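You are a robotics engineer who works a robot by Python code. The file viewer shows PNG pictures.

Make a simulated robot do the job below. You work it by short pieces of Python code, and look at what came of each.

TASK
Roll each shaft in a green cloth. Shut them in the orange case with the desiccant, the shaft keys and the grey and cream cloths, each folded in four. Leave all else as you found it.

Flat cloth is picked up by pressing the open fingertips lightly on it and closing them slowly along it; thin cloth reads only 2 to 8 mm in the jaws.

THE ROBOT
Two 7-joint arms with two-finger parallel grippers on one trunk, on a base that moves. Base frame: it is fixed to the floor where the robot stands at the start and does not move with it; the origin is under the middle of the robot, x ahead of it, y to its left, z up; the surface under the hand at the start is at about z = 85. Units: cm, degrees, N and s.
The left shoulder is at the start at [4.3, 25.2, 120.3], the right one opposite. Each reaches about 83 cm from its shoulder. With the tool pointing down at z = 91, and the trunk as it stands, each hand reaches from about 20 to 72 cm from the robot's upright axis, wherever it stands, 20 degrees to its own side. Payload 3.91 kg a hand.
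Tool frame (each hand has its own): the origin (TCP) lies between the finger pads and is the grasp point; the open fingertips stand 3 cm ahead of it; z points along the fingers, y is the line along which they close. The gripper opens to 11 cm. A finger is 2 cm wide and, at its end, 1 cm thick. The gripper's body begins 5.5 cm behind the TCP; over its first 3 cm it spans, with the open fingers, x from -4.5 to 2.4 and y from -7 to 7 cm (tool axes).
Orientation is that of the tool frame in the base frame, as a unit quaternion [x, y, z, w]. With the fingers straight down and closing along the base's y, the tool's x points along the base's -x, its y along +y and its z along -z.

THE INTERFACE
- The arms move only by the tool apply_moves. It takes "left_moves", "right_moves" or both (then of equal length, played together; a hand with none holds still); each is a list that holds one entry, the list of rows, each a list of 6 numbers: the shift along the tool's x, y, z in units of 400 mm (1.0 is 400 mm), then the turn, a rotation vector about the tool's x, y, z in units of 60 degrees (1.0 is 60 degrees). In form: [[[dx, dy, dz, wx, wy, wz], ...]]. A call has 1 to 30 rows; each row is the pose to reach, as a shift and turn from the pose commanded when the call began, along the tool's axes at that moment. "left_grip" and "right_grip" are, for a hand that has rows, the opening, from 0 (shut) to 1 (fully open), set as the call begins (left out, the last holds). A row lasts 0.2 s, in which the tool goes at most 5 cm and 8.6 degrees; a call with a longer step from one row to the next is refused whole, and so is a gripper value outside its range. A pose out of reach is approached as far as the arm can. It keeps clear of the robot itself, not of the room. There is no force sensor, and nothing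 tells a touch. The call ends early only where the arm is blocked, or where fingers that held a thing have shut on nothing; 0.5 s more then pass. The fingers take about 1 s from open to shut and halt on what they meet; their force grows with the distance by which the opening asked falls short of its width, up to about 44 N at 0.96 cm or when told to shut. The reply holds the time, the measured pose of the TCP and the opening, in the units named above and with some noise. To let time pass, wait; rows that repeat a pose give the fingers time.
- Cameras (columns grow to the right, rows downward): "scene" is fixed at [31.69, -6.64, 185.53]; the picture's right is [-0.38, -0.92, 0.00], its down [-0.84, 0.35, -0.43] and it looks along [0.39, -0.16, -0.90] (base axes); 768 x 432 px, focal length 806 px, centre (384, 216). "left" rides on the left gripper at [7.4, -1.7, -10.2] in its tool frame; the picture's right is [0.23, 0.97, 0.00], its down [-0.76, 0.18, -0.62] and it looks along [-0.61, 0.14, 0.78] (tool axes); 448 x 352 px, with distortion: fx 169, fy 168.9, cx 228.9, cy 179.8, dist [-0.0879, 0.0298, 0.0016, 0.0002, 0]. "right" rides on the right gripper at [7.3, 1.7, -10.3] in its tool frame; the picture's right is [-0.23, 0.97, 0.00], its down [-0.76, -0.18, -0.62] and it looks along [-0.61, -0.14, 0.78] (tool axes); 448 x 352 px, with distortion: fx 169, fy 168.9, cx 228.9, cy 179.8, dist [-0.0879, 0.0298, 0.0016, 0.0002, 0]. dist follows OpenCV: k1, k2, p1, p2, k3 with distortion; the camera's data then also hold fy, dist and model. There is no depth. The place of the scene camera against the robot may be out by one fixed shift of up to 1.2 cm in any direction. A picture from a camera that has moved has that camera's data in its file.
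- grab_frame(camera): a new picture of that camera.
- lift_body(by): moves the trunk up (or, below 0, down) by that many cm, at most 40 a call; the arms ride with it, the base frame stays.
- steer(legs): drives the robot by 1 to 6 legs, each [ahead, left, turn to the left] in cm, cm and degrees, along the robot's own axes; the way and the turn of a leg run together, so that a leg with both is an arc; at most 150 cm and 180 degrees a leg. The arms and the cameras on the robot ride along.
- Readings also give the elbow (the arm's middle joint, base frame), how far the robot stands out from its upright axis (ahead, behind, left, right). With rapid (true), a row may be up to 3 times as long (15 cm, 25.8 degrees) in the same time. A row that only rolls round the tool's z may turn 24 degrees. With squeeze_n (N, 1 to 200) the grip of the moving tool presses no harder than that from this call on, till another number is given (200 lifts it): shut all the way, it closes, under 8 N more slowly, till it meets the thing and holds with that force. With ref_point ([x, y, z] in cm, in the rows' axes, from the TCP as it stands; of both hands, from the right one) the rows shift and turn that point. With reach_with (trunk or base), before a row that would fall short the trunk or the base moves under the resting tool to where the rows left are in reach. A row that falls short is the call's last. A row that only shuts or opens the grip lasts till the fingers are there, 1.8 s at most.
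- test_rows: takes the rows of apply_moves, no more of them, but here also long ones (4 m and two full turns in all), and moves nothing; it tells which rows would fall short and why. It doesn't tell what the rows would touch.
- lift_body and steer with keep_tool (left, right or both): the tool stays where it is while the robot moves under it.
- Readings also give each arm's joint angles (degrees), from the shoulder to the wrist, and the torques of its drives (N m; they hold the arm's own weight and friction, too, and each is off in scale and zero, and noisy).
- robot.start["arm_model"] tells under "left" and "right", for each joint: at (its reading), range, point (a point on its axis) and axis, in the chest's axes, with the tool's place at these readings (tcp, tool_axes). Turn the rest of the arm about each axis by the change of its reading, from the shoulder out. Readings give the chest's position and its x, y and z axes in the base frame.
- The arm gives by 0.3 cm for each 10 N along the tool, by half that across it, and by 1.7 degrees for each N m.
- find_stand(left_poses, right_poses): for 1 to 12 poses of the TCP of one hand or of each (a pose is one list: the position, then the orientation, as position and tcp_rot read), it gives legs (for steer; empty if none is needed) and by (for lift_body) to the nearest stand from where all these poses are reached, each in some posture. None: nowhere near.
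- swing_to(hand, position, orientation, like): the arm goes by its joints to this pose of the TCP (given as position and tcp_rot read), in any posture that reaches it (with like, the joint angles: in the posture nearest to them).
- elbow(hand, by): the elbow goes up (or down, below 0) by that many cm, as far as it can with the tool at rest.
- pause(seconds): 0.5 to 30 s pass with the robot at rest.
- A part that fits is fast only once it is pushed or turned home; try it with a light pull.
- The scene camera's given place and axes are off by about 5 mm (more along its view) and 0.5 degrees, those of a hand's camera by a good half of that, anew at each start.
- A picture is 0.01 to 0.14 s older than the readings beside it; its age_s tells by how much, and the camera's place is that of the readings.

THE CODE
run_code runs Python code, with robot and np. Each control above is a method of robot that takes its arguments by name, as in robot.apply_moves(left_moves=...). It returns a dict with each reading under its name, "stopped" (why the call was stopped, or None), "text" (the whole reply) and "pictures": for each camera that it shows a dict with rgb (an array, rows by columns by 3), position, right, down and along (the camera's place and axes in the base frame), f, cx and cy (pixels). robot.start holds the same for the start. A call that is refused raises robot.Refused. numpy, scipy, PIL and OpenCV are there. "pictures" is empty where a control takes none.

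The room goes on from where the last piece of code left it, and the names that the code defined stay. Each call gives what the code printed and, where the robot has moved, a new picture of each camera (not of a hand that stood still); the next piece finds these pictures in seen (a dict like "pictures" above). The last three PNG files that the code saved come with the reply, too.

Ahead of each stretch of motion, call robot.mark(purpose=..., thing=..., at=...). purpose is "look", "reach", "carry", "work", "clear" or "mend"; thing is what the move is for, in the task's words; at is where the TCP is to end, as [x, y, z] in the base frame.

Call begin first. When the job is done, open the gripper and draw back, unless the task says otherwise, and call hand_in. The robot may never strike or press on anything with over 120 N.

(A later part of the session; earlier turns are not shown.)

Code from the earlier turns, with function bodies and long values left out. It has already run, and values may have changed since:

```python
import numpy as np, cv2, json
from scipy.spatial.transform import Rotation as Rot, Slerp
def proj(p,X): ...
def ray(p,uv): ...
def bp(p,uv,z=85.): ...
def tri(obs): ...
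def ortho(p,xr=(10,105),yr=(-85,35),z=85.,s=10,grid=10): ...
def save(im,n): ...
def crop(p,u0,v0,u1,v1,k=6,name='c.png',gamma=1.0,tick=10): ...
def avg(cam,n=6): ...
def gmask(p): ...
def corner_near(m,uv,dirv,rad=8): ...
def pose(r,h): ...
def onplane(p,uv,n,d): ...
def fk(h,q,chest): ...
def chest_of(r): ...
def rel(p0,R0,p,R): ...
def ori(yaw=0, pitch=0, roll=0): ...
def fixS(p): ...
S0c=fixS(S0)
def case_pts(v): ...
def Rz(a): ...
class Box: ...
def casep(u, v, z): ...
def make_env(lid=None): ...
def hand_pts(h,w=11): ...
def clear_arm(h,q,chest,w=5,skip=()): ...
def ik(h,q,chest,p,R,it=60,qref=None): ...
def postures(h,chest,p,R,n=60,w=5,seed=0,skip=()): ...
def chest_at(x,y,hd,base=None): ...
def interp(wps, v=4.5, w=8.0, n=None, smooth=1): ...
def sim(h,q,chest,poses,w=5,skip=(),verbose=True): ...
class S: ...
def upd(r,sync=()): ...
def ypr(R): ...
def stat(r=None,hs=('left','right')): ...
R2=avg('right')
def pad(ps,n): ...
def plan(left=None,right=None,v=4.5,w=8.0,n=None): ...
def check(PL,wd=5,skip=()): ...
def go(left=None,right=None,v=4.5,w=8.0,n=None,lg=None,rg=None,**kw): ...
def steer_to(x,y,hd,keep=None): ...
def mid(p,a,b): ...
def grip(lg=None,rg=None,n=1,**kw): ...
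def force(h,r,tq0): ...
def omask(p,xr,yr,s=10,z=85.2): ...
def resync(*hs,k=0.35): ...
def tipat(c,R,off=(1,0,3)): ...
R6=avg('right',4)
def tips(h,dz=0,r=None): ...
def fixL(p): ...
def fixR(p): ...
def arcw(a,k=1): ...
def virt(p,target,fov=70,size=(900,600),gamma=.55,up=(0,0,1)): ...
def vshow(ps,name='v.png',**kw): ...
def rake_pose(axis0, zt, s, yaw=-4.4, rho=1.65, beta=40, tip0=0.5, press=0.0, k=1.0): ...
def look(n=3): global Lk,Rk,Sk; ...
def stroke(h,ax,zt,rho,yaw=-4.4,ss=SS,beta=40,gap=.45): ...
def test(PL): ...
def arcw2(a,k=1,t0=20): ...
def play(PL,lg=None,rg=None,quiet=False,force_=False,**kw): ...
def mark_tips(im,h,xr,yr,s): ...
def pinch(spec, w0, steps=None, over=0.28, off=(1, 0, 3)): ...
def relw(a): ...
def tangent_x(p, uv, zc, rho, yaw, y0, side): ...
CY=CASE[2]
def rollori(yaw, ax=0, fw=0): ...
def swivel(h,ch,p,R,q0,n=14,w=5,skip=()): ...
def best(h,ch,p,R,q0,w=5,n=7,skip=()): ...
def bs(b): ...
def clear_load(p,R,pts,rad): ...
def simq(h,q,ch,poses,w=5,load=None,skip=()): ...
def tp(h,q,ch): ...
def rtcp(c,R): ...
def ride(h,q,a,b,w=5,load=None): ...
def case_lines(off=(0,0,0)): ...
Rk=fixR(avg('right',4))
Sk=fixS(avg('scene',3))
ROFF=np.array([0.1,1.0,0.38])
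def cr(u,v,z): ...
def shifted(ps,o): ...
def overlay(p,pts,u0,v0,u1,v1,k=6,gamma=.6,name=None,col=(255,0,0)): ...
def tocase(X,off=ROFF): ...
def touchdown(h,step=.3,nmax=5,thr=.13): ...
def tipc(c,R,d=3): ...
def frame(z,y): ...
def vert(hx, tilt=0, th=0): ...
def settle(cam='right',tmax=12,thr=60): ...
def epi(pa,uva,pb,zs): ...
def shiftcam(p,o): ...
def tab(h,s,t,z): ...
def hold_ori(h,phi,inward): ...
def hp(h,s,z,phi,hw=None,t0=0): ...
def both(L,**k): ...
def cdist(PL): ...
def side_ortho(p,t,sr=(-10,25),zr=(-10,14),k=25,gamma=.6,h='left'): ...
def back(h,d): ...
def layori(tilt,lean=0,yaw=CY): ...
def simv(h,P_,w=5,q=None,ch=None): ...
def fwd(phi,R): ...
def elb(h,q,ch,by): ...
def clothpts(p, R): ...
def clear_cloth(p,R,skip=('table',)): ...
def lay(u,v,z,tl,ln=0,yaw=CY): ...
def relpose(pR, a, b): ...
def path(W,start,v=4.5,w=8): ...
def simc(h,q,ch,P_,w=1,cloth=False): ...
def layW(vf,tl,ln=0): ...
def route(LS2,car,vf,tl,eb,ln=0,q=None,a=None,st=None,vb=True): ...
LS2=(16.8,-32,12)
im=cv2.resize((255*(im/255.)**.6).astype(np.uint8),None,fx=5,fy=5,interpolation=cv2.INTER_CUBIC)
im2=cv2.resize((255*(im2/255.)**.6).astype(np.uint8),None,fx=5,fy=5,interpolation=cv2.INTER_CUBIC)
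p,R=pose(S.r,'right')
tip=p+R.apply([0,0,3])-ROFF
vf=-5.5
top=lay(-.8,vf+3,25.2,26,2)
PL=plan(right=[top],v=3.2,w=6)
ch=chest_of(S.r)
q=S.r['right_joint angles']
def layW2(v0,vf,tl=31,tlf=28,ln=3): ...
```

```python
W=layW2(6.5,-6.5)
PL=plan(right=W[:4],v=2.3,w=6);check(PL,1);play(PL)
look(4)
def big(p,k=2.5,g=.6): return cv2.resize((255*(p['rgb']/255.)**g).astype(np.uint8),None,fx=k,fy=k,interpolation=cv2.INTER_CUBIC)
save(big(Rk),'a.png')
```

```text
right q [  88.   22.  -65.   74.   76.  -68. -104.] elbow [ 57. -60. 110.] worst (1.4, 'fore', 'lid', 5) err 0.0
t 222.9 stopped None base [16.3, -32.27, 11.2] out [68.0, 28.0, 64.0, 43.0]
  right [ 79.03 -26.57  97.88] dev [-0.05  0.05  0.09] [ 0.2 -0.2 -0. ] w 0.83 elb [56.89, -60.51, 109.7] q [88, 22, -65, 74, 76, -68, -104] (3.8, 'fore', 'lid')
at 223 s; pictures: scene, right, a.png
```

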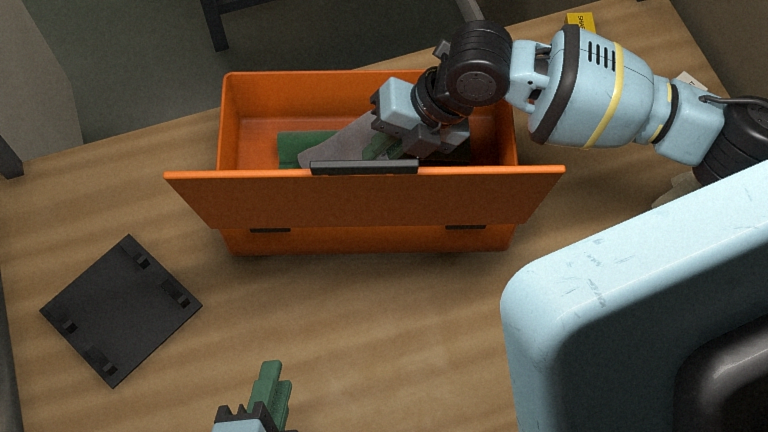

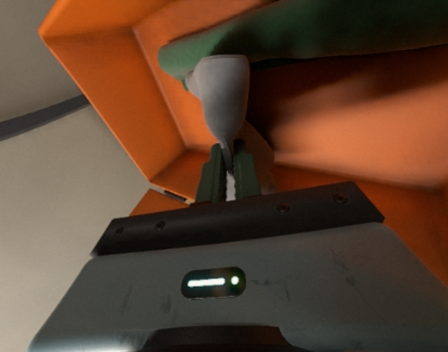

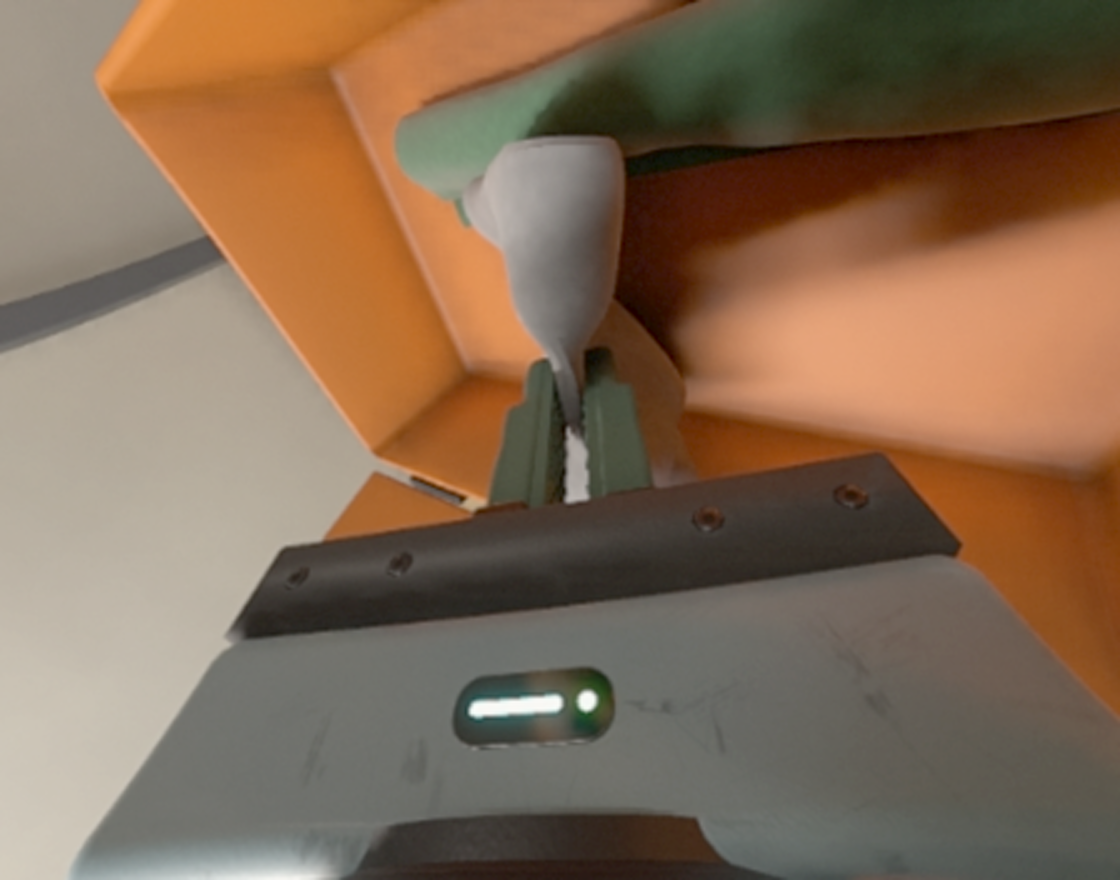

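```python
PL=plan(right=W[4:],v=2.0,w=6);check(PL,3);play(PL)
look(4)
save(big(Rk),'a.png')
```

```text
right q [  81.   29.  -67.   80.   74.  -67. -104.] elbow [ 55. -65. 107.] worst (2.3, 'body', 'cright', 4) err 0.0
t 224.6 stopped None base [16.3, -32.28, 11.2] out [65.0, 28.0, 64.0, 47.0]
  right [ 76.6  -31.8   90.81] dev [0.   0.05 0.08] [ 0.2 -0.2 -0.2] w 0.83 elb [54.89, -64.71, 106.79] q [81, 29, -67, 81, 74, -67, -104] (2.3, 'body', 'cright')
at 225 s; pictures: scene, right, a.png
```

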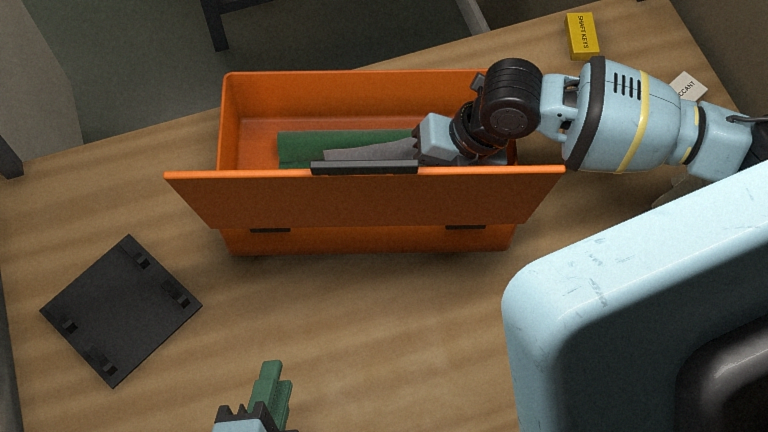

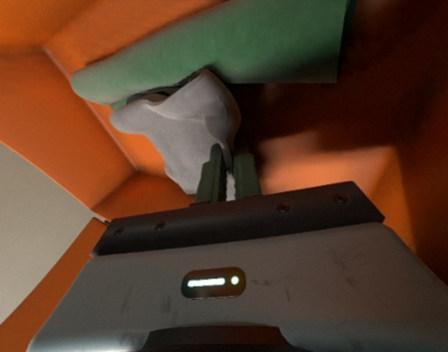

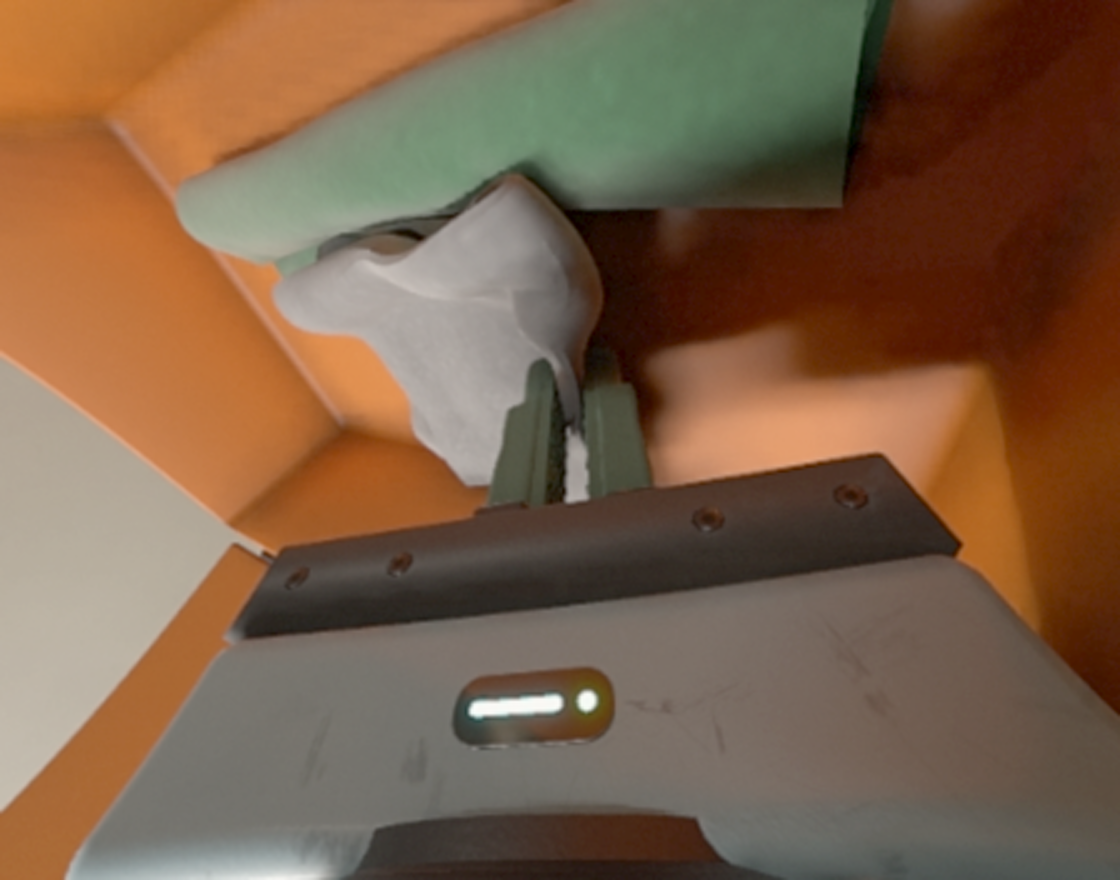

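```python
Wx=[lay(-2.6,-7.6,4.4,26,3),lay(-2.4,-9.2,7.5,24,3),lay(-1.5,-9.5,12,24,3),lay(0,-10,18,24,2)]
PL=plan(right=Wx,v=2.2,w=6);check(PL,3)
robot.mark(purpose='clear',thing='grey cloth',at=[float(x) for x in Wx[-1][0]])
grip(rg=3.0,quiet=True);play(PL)
look(5)
def case_ortho(p,z=2,k=24,ur=(-13,13),vr=(-21,21),g=.6):
    us=np.arange(ur[1],ur[0],-1/k);vs=np.arange(vr[1],vr[0],-1/k);V,U=np.meshgrid(vs,us)
    P=casep(0,0,z)+np.outer(U.ravel(),Rz(CY).apply([1,0,0]))+np.outer(V.ravel(),Rz(CY).apply([0,1,0]))
    uv=proj(p,P).astype(np.float32);d=P-np.array(p['position']);uv[(d@np.array(p['along']))/np.linalg.norm(d,axis=1)<.35]=-1e4
    im=cv2.remap(np.ascontiguousarray(p['rgb']),uv[:,0].reshape(U.shape),uv[:,1].reshape(U.shape),cv2.INTER_CUBIC)
    im=(np.clip(im/255.,0,1)**g*255).astype(np.uint8);ov=im.copy()
    for u in range(-12,13,2): r=int((ur[1]-u)*k);cv2.line(ov,(0,r),(im.shape[1],r),(255,255,255),1)
    for v in range(-20,21,2): c=int((vr[1]-v)*k);cv2.line(ov,(c,0),(c,im.shape[0]),(255,255,255),1)
    im=cv2.addWeighted(im,.82,ov,.18,0)
    for u in range(-12,13,2): cv2.putText(im,str(u),(2,int((ur[1]-u)*k)-2),0,.4,(255,255,0),1)
    for v in range(-20,21,2): cv2.putText(im,str(v),(int((vr[1]-v)*k)+2,12),0,.4,(0,255,255),1)
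    return im
save(big(Rk),'a.png');save(case_ortho(Rk,2),'b.png')
```

```text
right q [  96.   33.  -62.   83.   82.  -85. -102.] elbow [ 57. -66. 115.] worst (2.1, 'body', 'cright', 0) err 0.0
t 228.1 stopped None base [16.3, -32.28, 11.2] out [65.0, 28.0, 64.0, 49.0]
  right [ 77.65 -35.8  106.25] dev [-0.11  0.06  0.03] [0.3 0.1 0.3] w 3.04 elb [56.88, -66.3, 114.51] q [96, 33, -62, 84, 83, -85, -102] (9.2, 'body', 'lid')
at 228 s; pictures: scene, right, a.png, b.png
```

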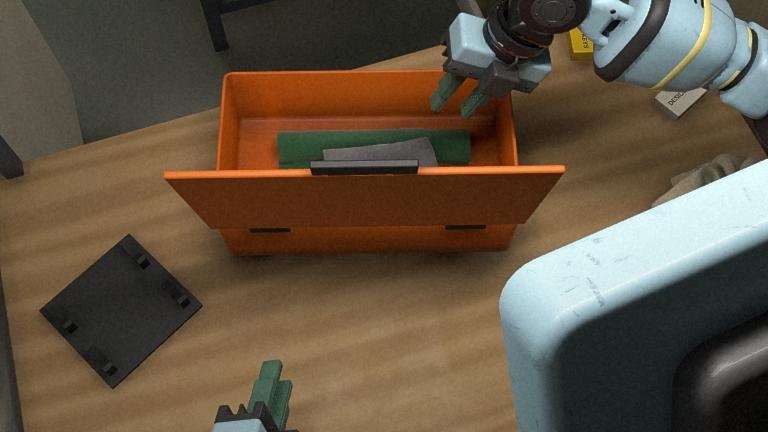

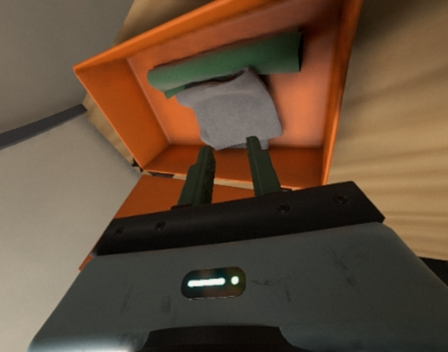

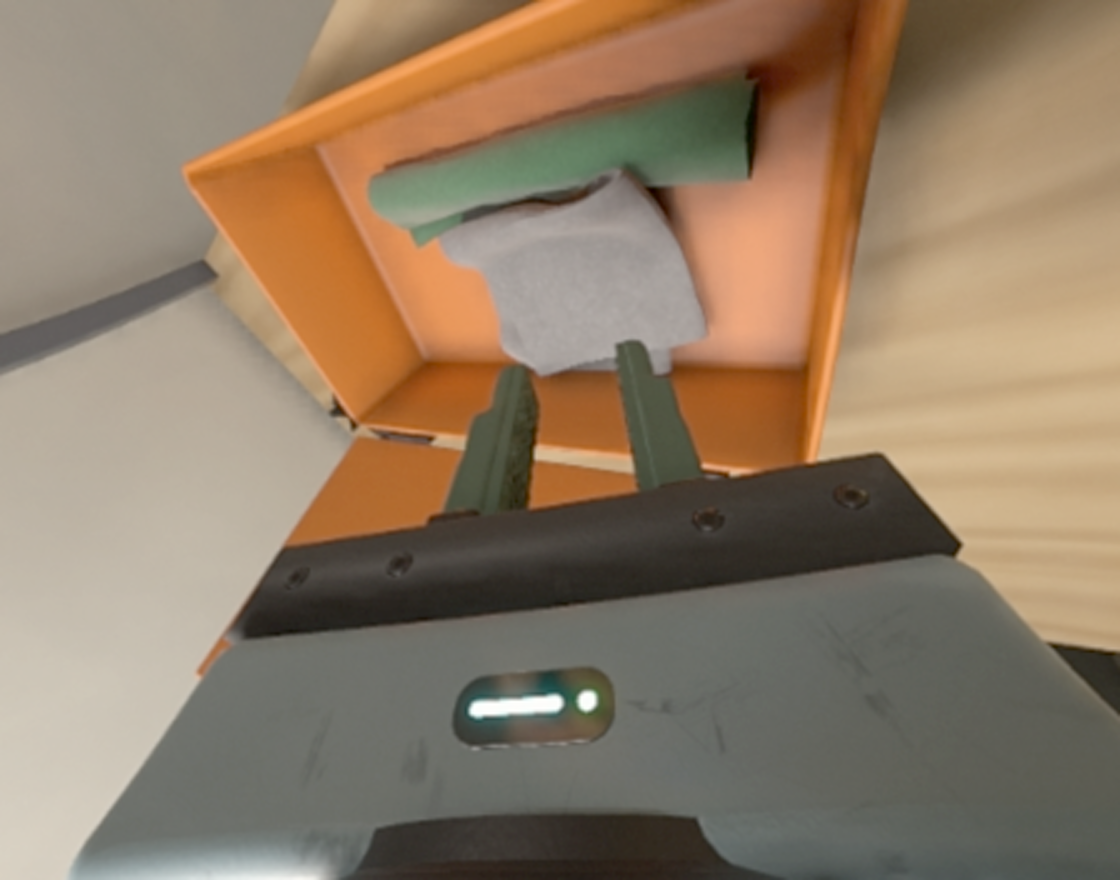

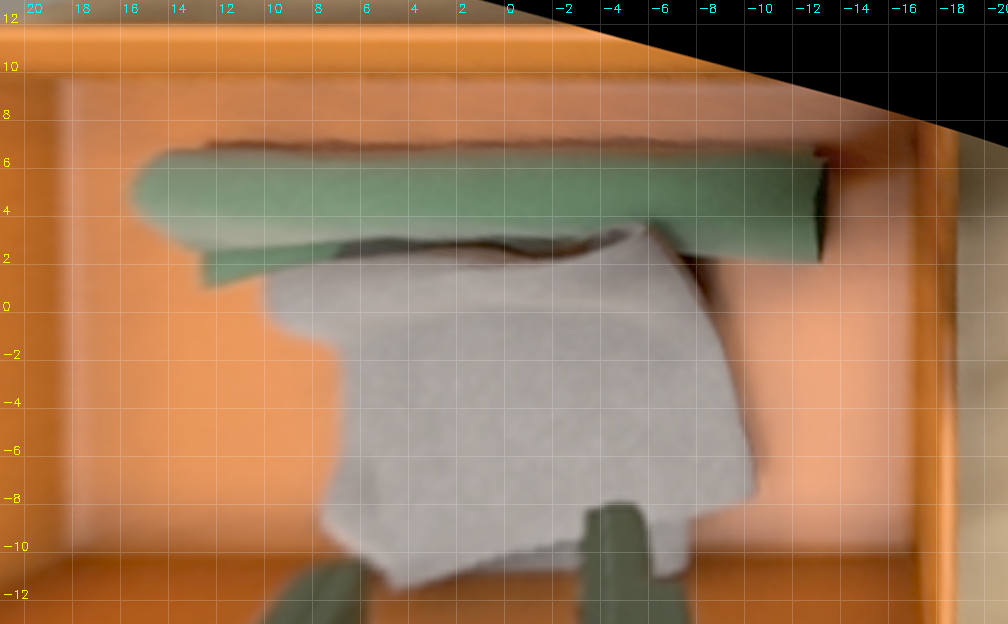

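```python
Rgrey=Rk
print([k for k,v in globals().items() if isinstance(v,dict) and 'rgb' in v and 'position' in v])
crop(S0c,635,140,768,290,k=7,name='a.png',gamma=.8)
save(ortho(S0c,(44,72),(-80,-50),87,s=30,grid=2),'b.png')
```

```text
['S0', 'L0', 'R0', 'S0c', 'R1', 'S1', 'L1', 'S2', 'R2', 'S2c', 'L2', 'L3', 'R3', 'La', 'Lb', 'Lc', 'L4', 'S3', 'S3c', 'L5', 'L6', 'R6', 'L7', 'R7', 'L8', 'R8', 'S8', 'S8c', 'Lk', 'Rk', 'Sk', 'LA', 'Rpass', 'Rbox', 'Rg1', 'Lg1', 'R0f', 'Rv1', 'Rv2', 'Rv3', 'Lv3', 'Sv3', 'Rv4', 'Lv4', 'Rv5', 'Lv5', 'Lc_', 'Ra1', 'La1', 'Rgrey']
at 228 s; pictures: a.png, b.png
```

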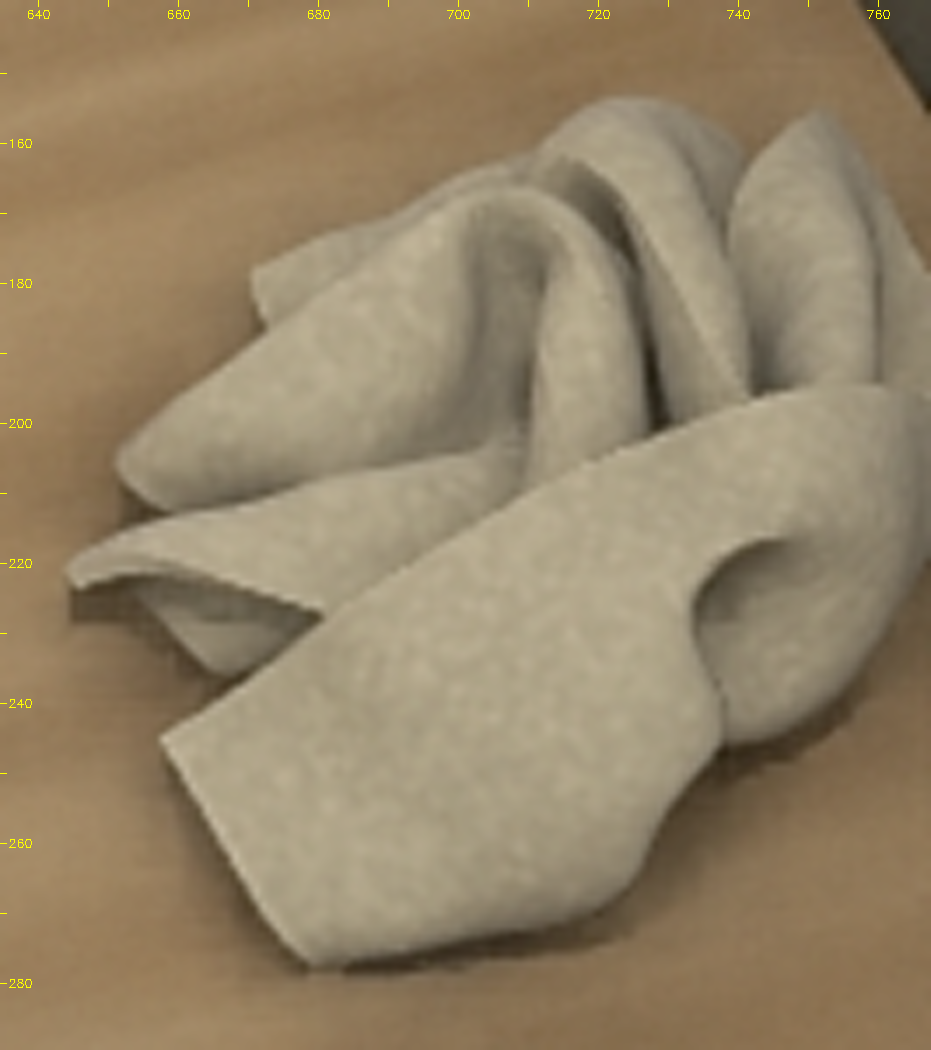

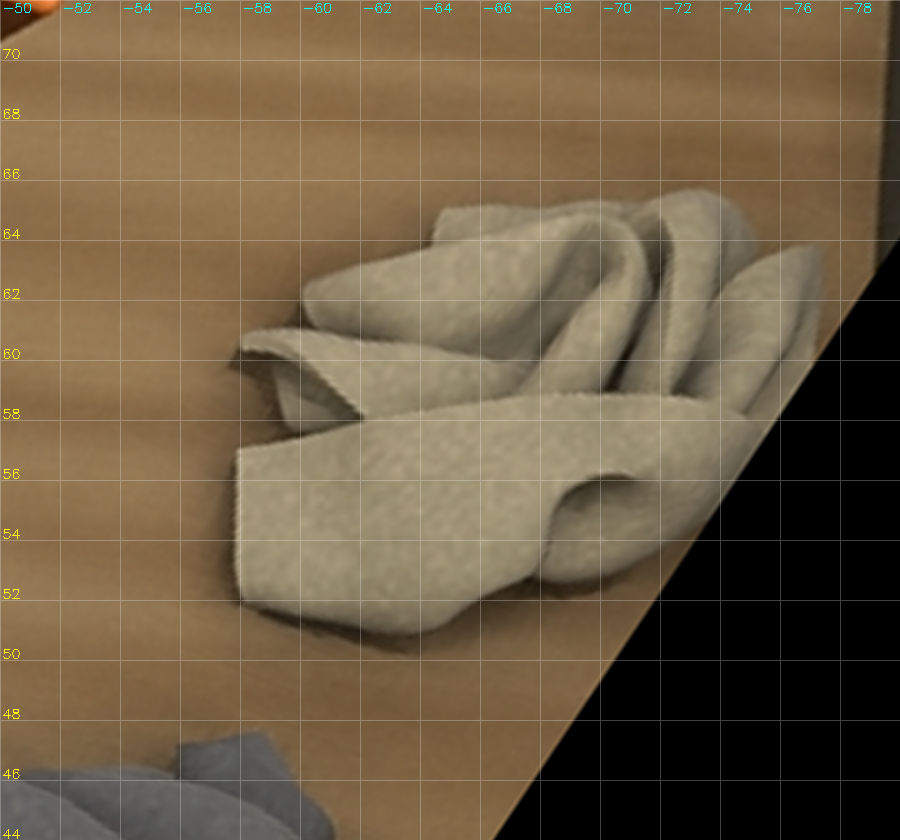

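```python
tg=np.array([56,-61,87.5])
ims=[]
for k in ['R0','R1','R2','R3','R6','R7','R8','Rpass','Rbox','Rg1','Lg1','R0f','Rv1','Rv2','Rv3','Lv3','Rv4','Lv4','Rv5','Lv5','Lc_','Ra1','La1']:
    p=globals()[k];d=tg-np.array(p['position']);uv=proj(p,tg[None])[0];D=np.linalg.norm(d)
    ok=d@np.array(p['along'])/D>.45 and 0<uv[0]<448 and 0<uv[1]<260
    print(k,np.round(p['position']),round(D),uv.round(),ok)
    if ok and D<48:
        im=virt(p,tg,fov=np.degrees(2*np.arctan(14/D)),size=(480,360))['rgb'].copy();cv2.putText(im,k,(5,20),0,.7,(255,0,0),2);ims.append(im)
while len(ims)%3: ims.append(ims[0]*0)
save(np.vstack([np.hstack(ims[i:i+3]) for i in range(0,len(ims),3)]),'a.png')
```

```text
R0 [ 21. -21. 134.] 70 [149. 192.] True
R1 [ 34. -26. 110.] 47 [ 39. 101.] True
R2 [ 33. -54. 110.] 33 [193.  62.] True
R3 [ 50. -53. 110.] 24 [   7. -279.] False
R6 [ 48. -31.  98.] 33 [ 13. 208.] True
R7 [ 48. -29.  97.] 35 [-23. 219.] False
R8 [ 29. -27.  94.] 44 [101. 185.] True
Rpass [ 47. -48. 113.] 30 [145.  78.] True
Rbox [ 69. -47. 112.] 31 [ -71467. -102925.] False
Rg1 [ 42. -48. 112.] 31 [171. 114.] True
Lg1 [ 19. -37.  92.] 44 [161. 149.] True
R0f [ 21. -21. 134.] 70 [149. 191.] True
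Rv1 [ 34. -51. 105.] 29 [23. 92.] True
Rv2 [ 34. -51.  98.] 26 [-7631006. -1570974.] False
Rv3 [ 34. -51.  97.] 26 [-6735174. -1388785.] False
Lv3 [ 48. -15. 143.] 73 [354.  64.] True
Rv4 [ 34. -51.  98.] 26 [-6746950. -1401876.] False
Lv4 [ 47. -21. 144.] 70 [ 372. -125.] False
Rv5 [ 32. -42. 106.] 36 [-10000. -10000.] False
Lv5 [ 47. -21. 144.] 70 [ 372. -125.] False
Lc_ [ 46. -20. 144.] 70 [ 377. -134.] False
Ra1 [ 31. -35. 104.] 39 [-10000. -10000.] False
La1 [ 47. -21. 144.] 70 [ 372. -125.] False
at 228 s; pictures: a.png
```

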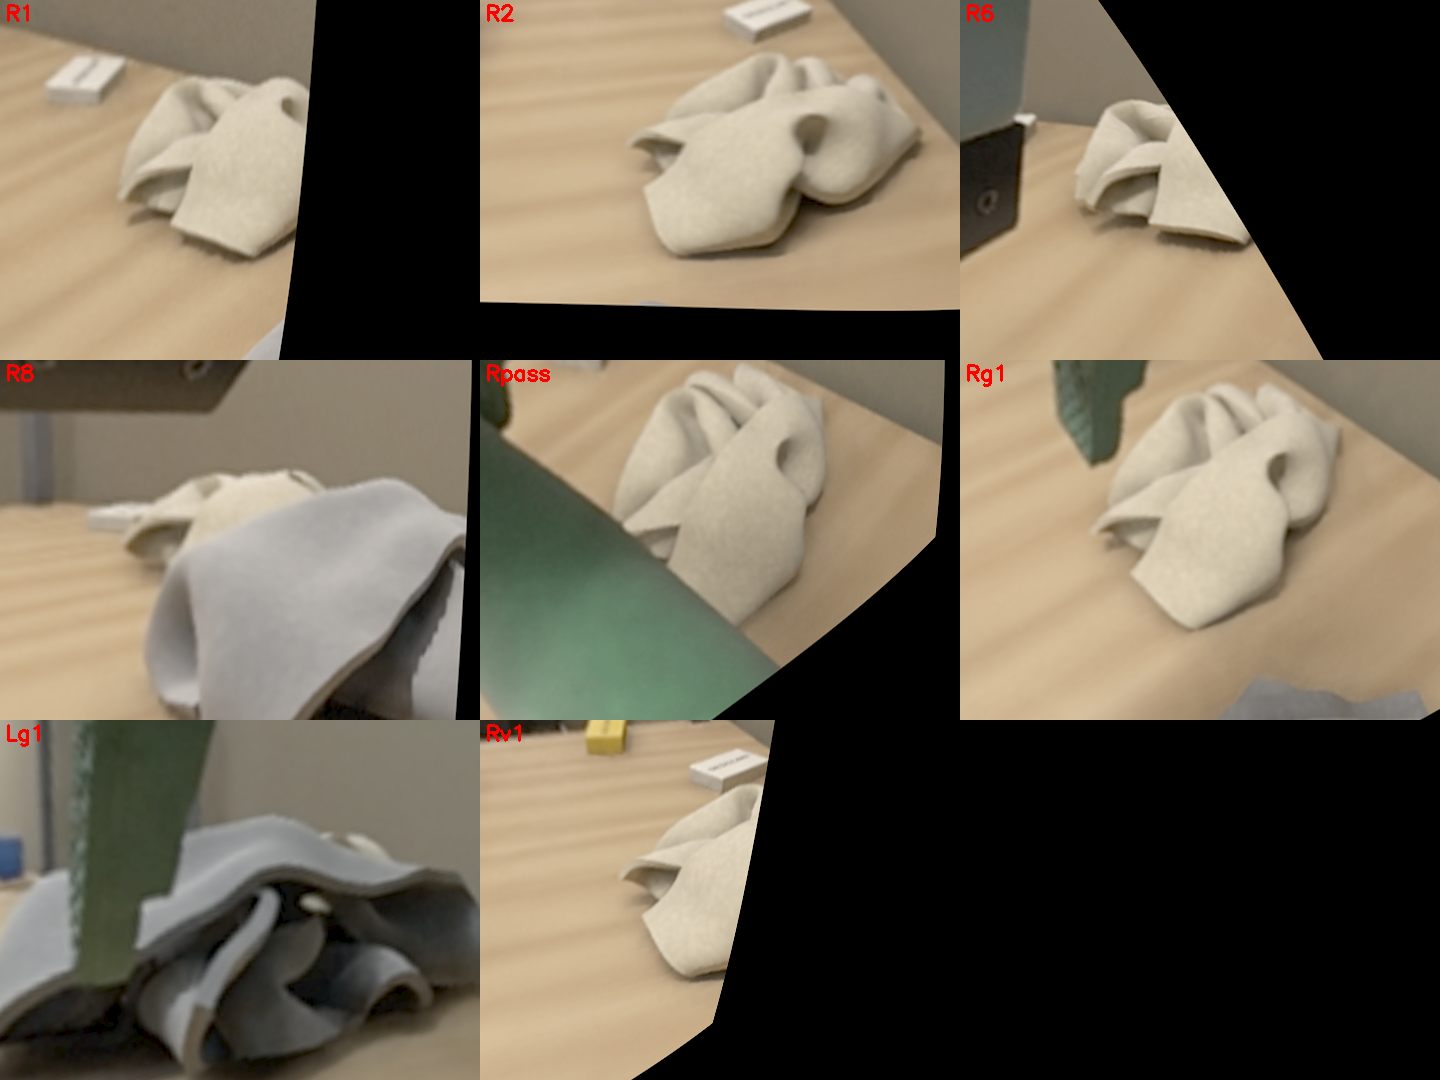

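```python
def V_(k):
    p=globals()[k];D=np.linalg.norm(tg-np.array(p['position']));return virt(p,tg,fov=np.degrees(2*np.arctan(14/D)),size=(480,360))
VV={k:V_(k) for k in['R1','R2','R6','Rg1','Rv1']}
print('corner',tri([(VV['R1'],(172,225)),(VV['R2'],(643-480,188)),(VV['R6'],(1149-960,224)),(VV['Rg1'],(1131-960,573-360)),(VV['Rv1'],(642-480,915-720)),(S0c,(657.5,245.3))]))
print('hem end',tri([(VV['R1'],(252,255)),(VV['R2'],(680-480,253)),(VV['R6'],(1245-960,243)),(VV['Rg1'],(1195-960,629-360)),(VV['Rv1'],(690-480,976-720)),(S0c,(679,277))]))
print('pleat tip',tri([(VV['R1'],(120,196)),(VV['R2'],(627-480,143)),(VV['R6'],(1094-960,205)),(VV['Rg1'],(1091-960,531-360)),(VV['Rv1'],(621-480,878-720)),(S0c,(644.5,222))]))
save(np.vstack([virt(R6,[55,-59,86.5],fov=32,size=(900,500))['rgb'],virt(R2,[55,-60,86.5],fov=32,size=(900,500))['rgb']]),'a.png')
```

```text
corner (array([ 57.5 , -56.93,  86.55]), [array([ 6.8, -7.2]), array([4.4, 1.5]), array([ 2.6, -4.9]), array([-0.5, -0.7]), array([4.5, 2. ]), array([-9.4,  0.6])])
hem end (array([ 52.67, -57.8 ,  85.6 ]), [array([ 8.9, -5.2]), array([2.7, 2.7]), array([-1.1, -3.7]), array([ 2.6, -2.9]), array([2.6, 0.5]), array([-8.6,  0.4])])
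pleat tip (array([ 60.78, -56.68,  87.45]), [array([ 8.9, -5.6]), array([4.3, 2.7]), array([-2. , -6.4]), array([0.5, 1. ]), array([ 3.5, -0.4]), array([-8.5,  1. ])])
at 228 s; pictures: a.png
```

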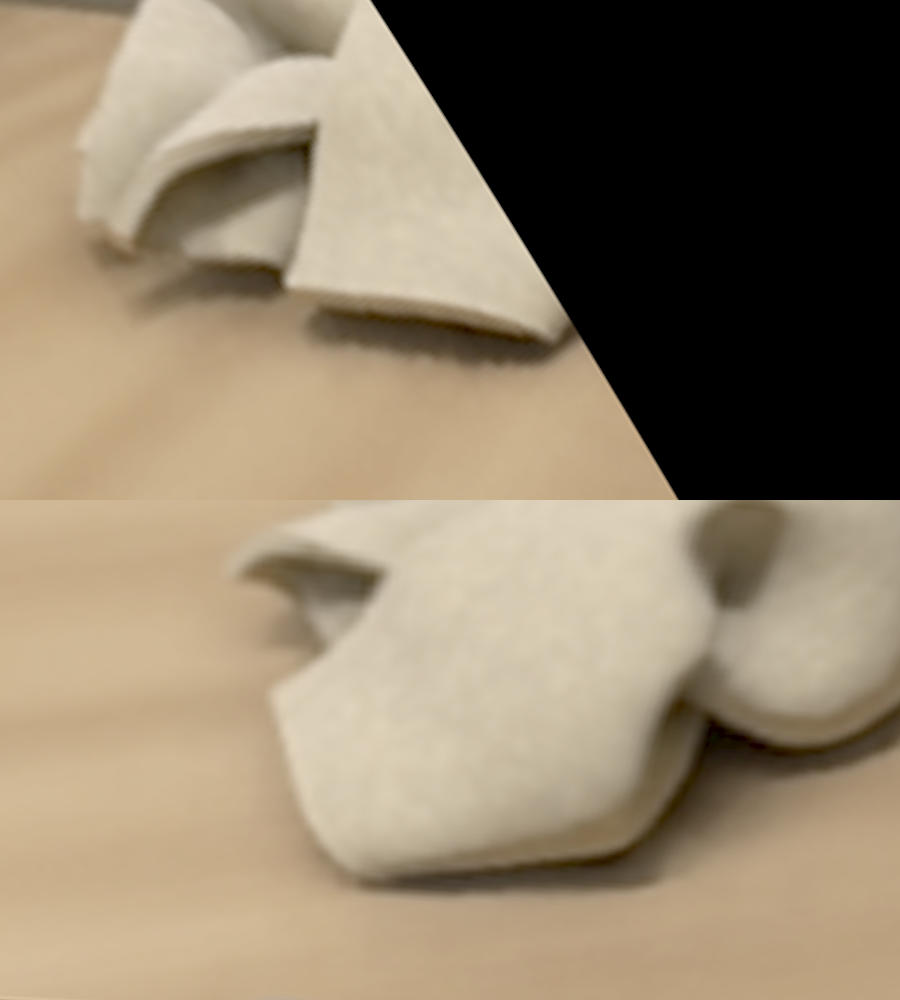

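```python
def scoopR(hd,phi,inw=0): return Rz(hd)*Rot.from_euler('y',-phi,degrees=True)*ori(-90,inw)
def padtip(c,R,w,sg): return np.array(c,float)-R.apply([0,sg*w/2,3])   # TCP so that the inner tip edge of finger sg is at c
R_=scoopR(-75,45);print(R_.as_matrix().round(2))
a=S.r['robot x, y, heading'];ch=chest_of(S.r);M=(-6,-22.5,3.5)
EX=lay(7.5,-21,19.5,14)
q=sim('right',S.r['right_joint angles'],ch,plan(right=[EX])['right'],3)
ride('right',q,a,M,3);ride('left',S.r['left_joint angles'],a,M,2.2)
chM=chest_at(*M);st=tp('right',q,chM);print(st[0])
C=np.array([57.5,-57,86.5])
for hd in(-70,-80):
  sg=-1 if scoopR(hd,45).apply([0,1,0])[2]>0 else 1
  Ws=[(padtip(C+[-1,2.5,7],scoopR(hd,22),3.5,sg),scoopR(hd,22)),(padtip(C+[-.8,1.2,2],scoopR(hd,38),3.5,sg),scoopR(hd,38)),(padtip(C+[-.8,.6,-.3],scoopR(hd,44),3.5,sg),scoopR(hd,44)),(padtip(C+[-.6,-1.5,2],scoopR(hd,58),3.5,sg),scoopR(hd,58))]
  print(hd,sg);simv('right',path(Ws,st,3,8),3.5,q,chM)
```

```text
[[ 0.97  0.18  0.18]
 [ 0.26 -0.68 -0.68]
 [-0.    0.71 -0.71]]
right q [ 101.   41.  -63.   76.   84.  -96. -114.] elbow [ 56. -71. 117.] worst (5.0, 'upper', 'wall', 2) err 0.0
   ride right (2.5, 'body', 'lid') [ 55.7 -46.8 108.5] [ 28. -65. 118.]
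   ride left (6.4, 'fore', 'cab') [ 35.2   0.4 101.7] [  4.  35. 117.]
[ 55.73 -46.84 108.45]
-70 -1
0 [ 56. -48. 107.] [101, 40, -66, 75, 82, -97, -121] 0.0 (5.4, 'body', 'lid') 55
1 [ 56. -49. 106.] [101, 40, -68, 74, 80, -98, -128] 0.0 (5.5, 'body', 'lid') 55
2 [ 56. -50. 104.] [101, 40, -70, 73, 77, -98, -135] 0.0 (5.8, 'body', 'lid') 55
3 [ 56. -51. 103.] [101, 39, -73, 73, 75, -99, -141] 0.0 (6.1, 'body', 'lid') 55
4 [ 56. -52. 101.] [101, 39, -75, 73, 72, -98, -147] 0.0 (5.7, 'wrist', 'lid') 55
5 [ 56. -53. 100.] [100, 39, -78, 73, 69, -97, -152] 0.0 (5.2, 'wrist', 'lid') 55
6 [ 57. -54.  99.] [100, 39, -81, 73, 66, -96, -158] 0.0 (5.1, 'wrist', 'lid') 55
7 [ 57. -55.  97.] [100, 40, -83, 74, 62, -95, -162] 0.0 (5.1, 'wrist', 'lid') 55
8 [ 57. -55.  95.] [98, 39, -87, 75, 56, -94, -159] 0.0 (3.5, 'finger', 'cream') 54
9 [ 57. -55.  93.] [97, 37, -91, 75, 49, -94, -155] 0.0 (1.6, 'finger', 'cream') 54
10 [ 56. -56.  90.] [94, 34, -95, 74, 43, -94, -151] 0.0 (-0.5, 'finger', 'cream') 55
11 [ 56. -56.  91.] [95, 33, -98, 74, 38, -97, -149] 0.0 (0.6, 'finger', 'cream') 55
12 [ 56. -57.  92.] [96, 33, -101, 75, 34, -101, -147] 0.0 (-0.3, 'finger', 'cream') 55
-80 -1
0 [ 56. -48. 107.] [101, 40, -66, 74, 82, -97, -121] 0.0 (5.4, 'body', 'lid') 55
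1 [ 56. -49. 105.] [101, 39, -69, 73, 79, -99, -127] 0.0 (5.7, 'body', 'lid') 55
2 [ 56. -50. 104.] [101, 39, -71, 72, 77, -99, -134] 0.0 (6.0, 'body', 'lid') 55
3 [ 56. -51. 102.] [101, 38, -74, 71, 73, -100, -139] 0.0 (5.8, 'wrist', 'lid') 56
4 [ 56. -53. 100.] [101, 38, -77, 70, 70, -99, -145] 0.0 (5.0, 'wrist', 'lid') 56
5 [ 56. -54.  99.] [100, 38, -80, 70, 67, -99, -150] 0.0 (4.6, 'wrist', 'lid') 56
6 [ 57. -55.  97.] [100, 38, -83, 70, 63, -98, -155] 0.0 (4.3, 'wrist', 'lid') 56
7 [ 57. -55.  95.] [99, 36, -87, 70, 58, -98, -152] 0.0 (3.0, 'wrist', 'lid') 56
8 [ 57. -55.  93.] [97, 33, -91, 68, 52, -98, -149] 0.0 (1.6, 'finger', 'cream') 56
9 [ 57. -56.  90.] [95, 30, -95, 65, 47, -98, -147] 0.0 (-0.5, 'finger', 'cream') 57
10 [ 57. -56.  91.] [95, 28, -98, 65, 43, -100, -145] 0.0 (0.6, 'finger', 'cream') 57
11 [ 57. -57.  92.] [96, 27, -102, 64, 39, -104, -144] 0.0 (-0.2, 'finger', 'cream') 57
at 228 s; pictures: none, as the robot has not moved
```

```python
EX=lay(7.5,-22.3,18,14)
robot.mark(purpose='reach',thing='cream cloth',at=[56.5,-55.5,90.])
PL=plan(right=[EX],v=4);check(PL,3);play(PL,rg=3.5,quiet=True)
a=S.r['robot x, y, heading']
assert ride('right',S.r['right_joint angles'],a,M,3.5)>3
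steer_to(*M)
look(4);Rc1=Rk;Sc1=Sk
HD=-78
PL=plan(right=[(padtip(C+[-1,3,6],scoopR(HD,24),3.5,-1),scoopR(HD,24))],v=3.5);check(PL,3.5);play(PL)
look(5);Rc2=Rk
vshow([(Rc1,C),(Rc2,C)],'v.png',fov=50,size=(900,550))
```

```text
right q [  99.   43.  -63.   79.   84.  -94. -115.] elbow [ 55. -72. 116.] worst (3.7, 'upper', 'wall', 3) err 0.0
   ride right (3.5, 'body', 'lid') [ 55.  -47.9 106.9] [ 27. -67. 117.]
t 231.8 stopped None base [-6.56, -22.61, 3.1] out [66.0, 28.0, 64.0, 54.0]
  left [ 35.11   0.03 101.21] dev [0. 0. 0.] [0. 0. 0.] w 2.18 elb [4.6, 35.1, 116.8] q [92, 77, -96, 139, 18, -27, -11] (8.9, 'finger', 'rollA')
  right [ 54.57 -48.43 106.41] dev [0. 0. 0.] [0. 0. 0.] w 3.52 elb [26.3, -66.9, 116.37] q [98, 43, -63, 79, 84, -94, -115] (6.6, 'upper', 'wall')
right q [ 100.   36.  -85.   70.   61.  -97. -156.] elbow [ 29. -63. 115.] worst (3.5, 'wrist', 'lid', 6) err 0.0
t 234.3 stopped None base [-6.58, -22.6, 3.1] out [71.0, 28.0, 64.0, 49.0]
  right [ 56.62 -54.43  95.92] dev [ 0.04 -0.06 -0.03] [-0.  -0.1 -0.1] w 3.52 elb [28.7, -62.8, 115.19] q [99, 35, -84, 69, 60, -97, -156] (3.5, 'wrist', 'lid')
at 234 s; pictures: scene, right, left, v.png
```

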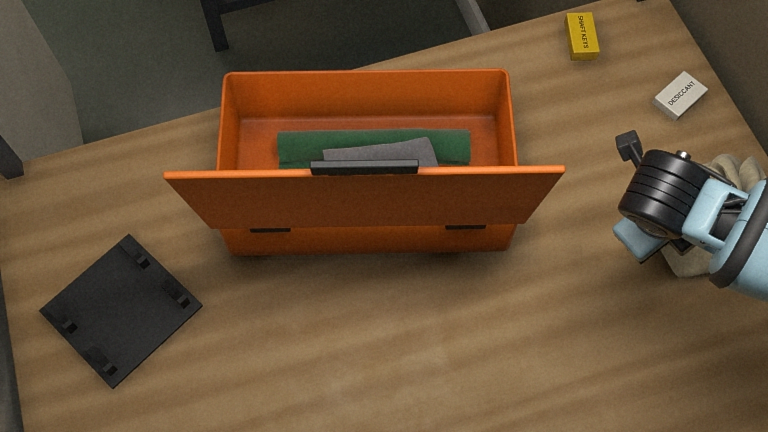

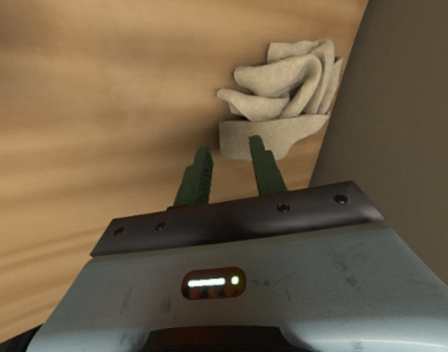

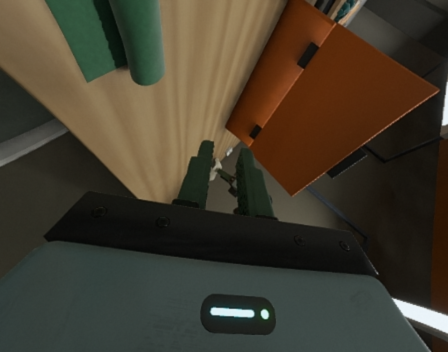

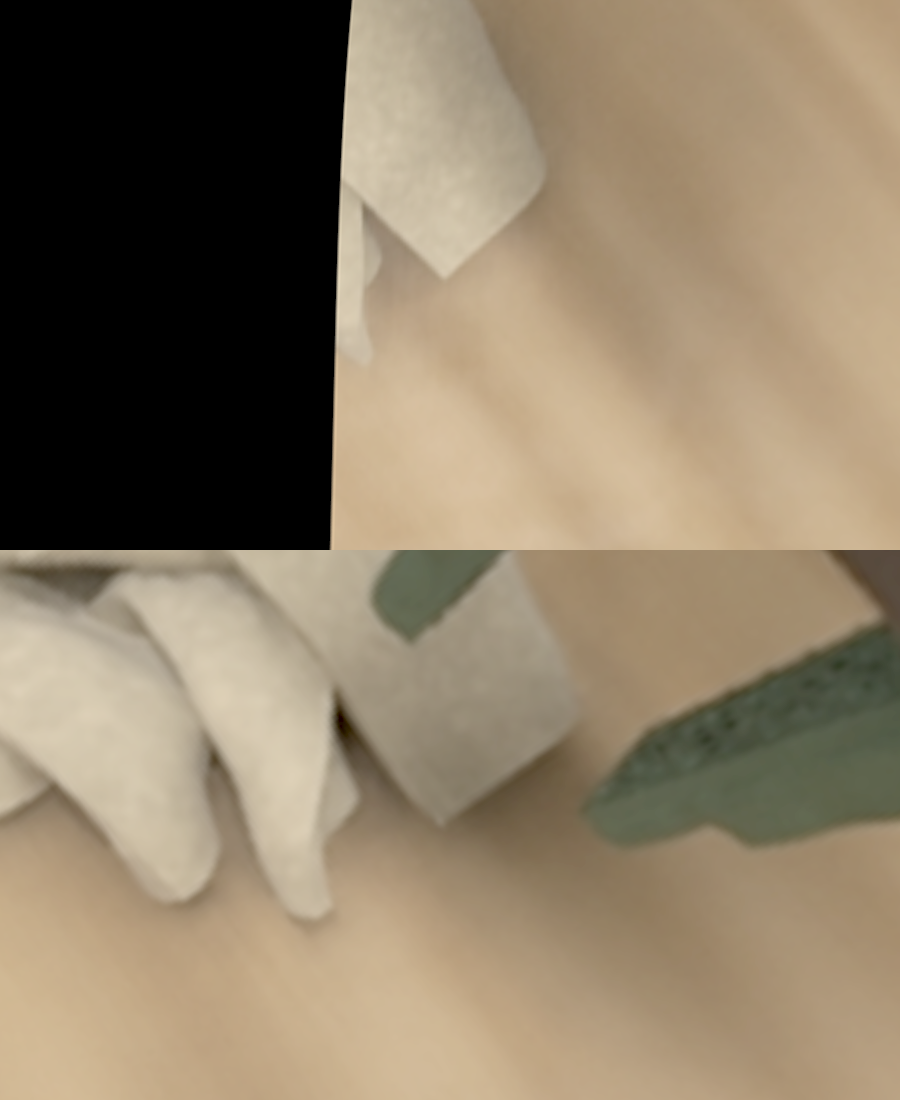

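```python
v1=virt(Rc1,C,fov=50,size=(900,550));v2=virt(Rc2,C,fov=50,size=(900,550))
print(np.round(Rc1['position'],1),np.round(Rc2['position'],1))
print('corner',tri([(v1,(445,279)),(v2,(441,826-550))]))
print('corner',tri([(v1,(445,279)),(v2,(441,826-550)),(VV['R2'],(643-480,188)),(VV['R6'],(1149-960,224)),(VV['Rg1'],(1131-960,573-360))]))
print('end',tri([(v1,(546,180)),(v2,(581,718-550))]))
print('pleat',tri([(v1,(366,364)),(v2,(318,920-550))]))
print('under',tri([(v1,(381,260)),(v2,(360,798-550))]))
p,R=pose(S.r,'right')
vv=v2['rgb'].copy()
for sg in(-1,1):
  for x in(-1,-.7,.7,1):
    for dy in(0,1):
      uv=proj(v2,(p+R.apply([x,sg*(3.52/2+dy),3]))[None])[0];cv2.circle(vv,(int(uv[0]),int(uv[1])),2,(255,0,0) if dy==0 else (0,0,255),-1)
save(vv,'a.png')
```

```text
[ 58.9 -55.6 116.1] [ 63.1 -50.3 106.1]
corner (array([ 57.72, -57.02,  86.73]), [array([-0.6,  0.1]), array([ 0.8, -0. ])])
corner (array([ 57.67, -56.95,  86.38]), [array([2. , 1.2]), array([4.5, 7.2]), array([4.5, 1.6]), array([-0.1, -2.5]), array([-1.7, -1.1])])
end (array([ 53.34, -57.11,  86.5 ]), [array([-1.5, -0. ]), array([2. , 0.1])])
pleat (array([ 61.18, -56.77,  87.43]), [array([-0.3,  0.1]), array([ 0.4, -0.1])])
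under (array([ 58.69, -58.77,  86.64]), [array([ 1. , -0.2]), array([-1.4,  0.1])])
at 234 s; pictures: a.png
```

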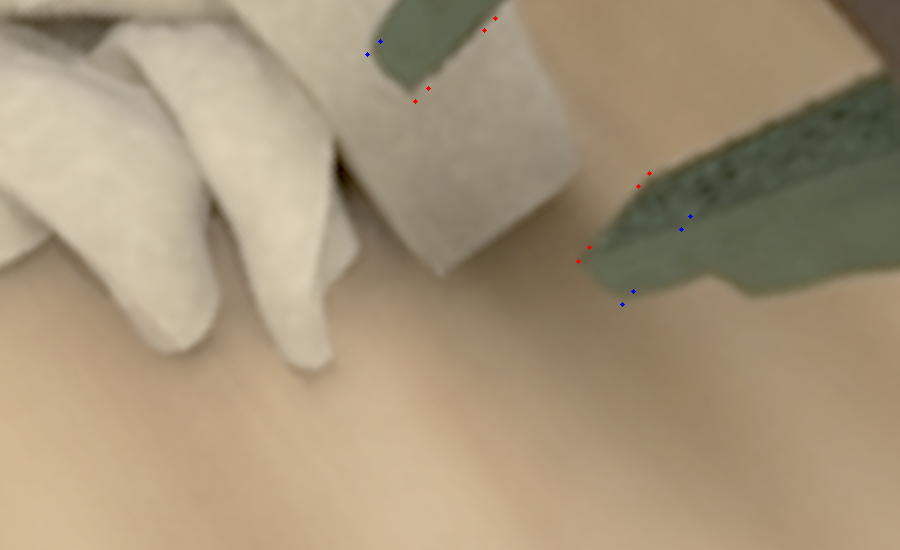

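```python
n1=np.cross(ray(v1,(445,279))[0],ray(v1,(343,180))[0]);o1=np.array(v1['position'])
for uv in((400,228),(345,160),(300,88),(245,10)):
    d=ray(v2,uv)[0];o=np.array(v2['position']);print((o+d*((o1-o)@n1)/(d@n1)).round(1))
C=np.array([57.7,-57.0,86.5]);HD=-84
def sc(dx,dy,z,phi,w=3.5): R=scoopR(HD,phi);return (padtip([C[0]+dx,C[1]+dy,z],R,w,-1),R)
Ws=[sc(-.7,1.2,88.5,38),sc(-.7,.7,86.5,42),sc(-.7,-.45,86.05,42),sc(-.65,-.9,87.3,48),sc(-.6,-1.7,88.6,56)]
q=S.r['right_joint angles'];ch=chest_of(S.r)
for p,R in Ws:
    q,ep,er=ik('right',q,ch,p,R);print(q.round(),clear_arm('right',q,ch,3.5,('cream',)),tocase(p+R.apply([0,0,-19])).round(1),tocase(p+R.apply([7.4,1.7,-11])).round(1))
```

```text
[ 57.8 -58.4  87. ]
[ 57.9 -60.2  87.8]
[ 58.  -61.3  89.3]
[ 58.1 -62.8  90.5]
[  97.   29.  -91.   62.   51.  -99. -149.] (1.1, 'wrist', 'lid') [-17.5 -26.6  21.4] [ -8.1 -28.7  16.2]
[  95.   27.  -93.   59.   48.  -98. -147.] (1.1, 'wrist', 'lid') [-17.9 -25.9  18.5] [ -8.3 -28.4  13.7]
[  95.   28.  -93.   59.   48.  -97. -148.] (1.8, 'wrist', 'lid') [-17.5 -27.   18.1] [ -7.9 -29.5  13.3]
[  96.   26.  -96.   59.   45. -100. -147.] (1.2, 'wrist', 'lid') [-18.1 -25.8  17.8] [ -8.3 -28.7  13.8]
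[  96.   24.  -99.   58.   41. -103. -146.] (1.1, 'wrist', 'lid') [-18.7 -24.7  16.9] [ -8.7 -28.   13.8]
at 234 s; pictures: none, as the robot has not moved
```

```python
HD=-81
Ws=[sc(-.75,1.3,88.5,38),sc(-.75,.75,86.45,41)]
robot.mark(purpose='reach',thing='cream cloth',at=[float(x) for x in sc(-.65,-.45,86.05,41)[0]])
PL=plan(right=Ws,v=2.2,w=6);play(PL,quiet=True)
touchdown('right',step=.22,nmax=4,thr=.1)
p,R=pose(S.r,'right');pe=p+R.apply([0,-1.75,3]);print('pad edge',pe.round(2))
look(5)
def tipview(p=None,fov=40,size=(900,550),d=(0,0,2.5),h='right'):
    pp,R=pose(S.r,h);return virt(p or (Rk if h=='right' else Lk),pp+R.apply(d),fov=fov,size=size)['rgb']
save(tipview(),'a.png')
```

```text
t 237.1 stopped None base [-6.58, -22.6, 3.1] out [70.0, 28.0, 64.0, 45.0]
  right [ 56.84 -55.65  89.37] dev [-0.01 -0.04  0.17] [-0.2 -0.3  0.2] w 3.49 elb [29.58, -59.09, 111.89] q [94, 28, -92, 62, 47, -96, -149] (-1.1, 'finger', 'cream')
pad edge [ 56.96 -56.3   85.96]
at 237 s; pictures: scene, right, a.png
```

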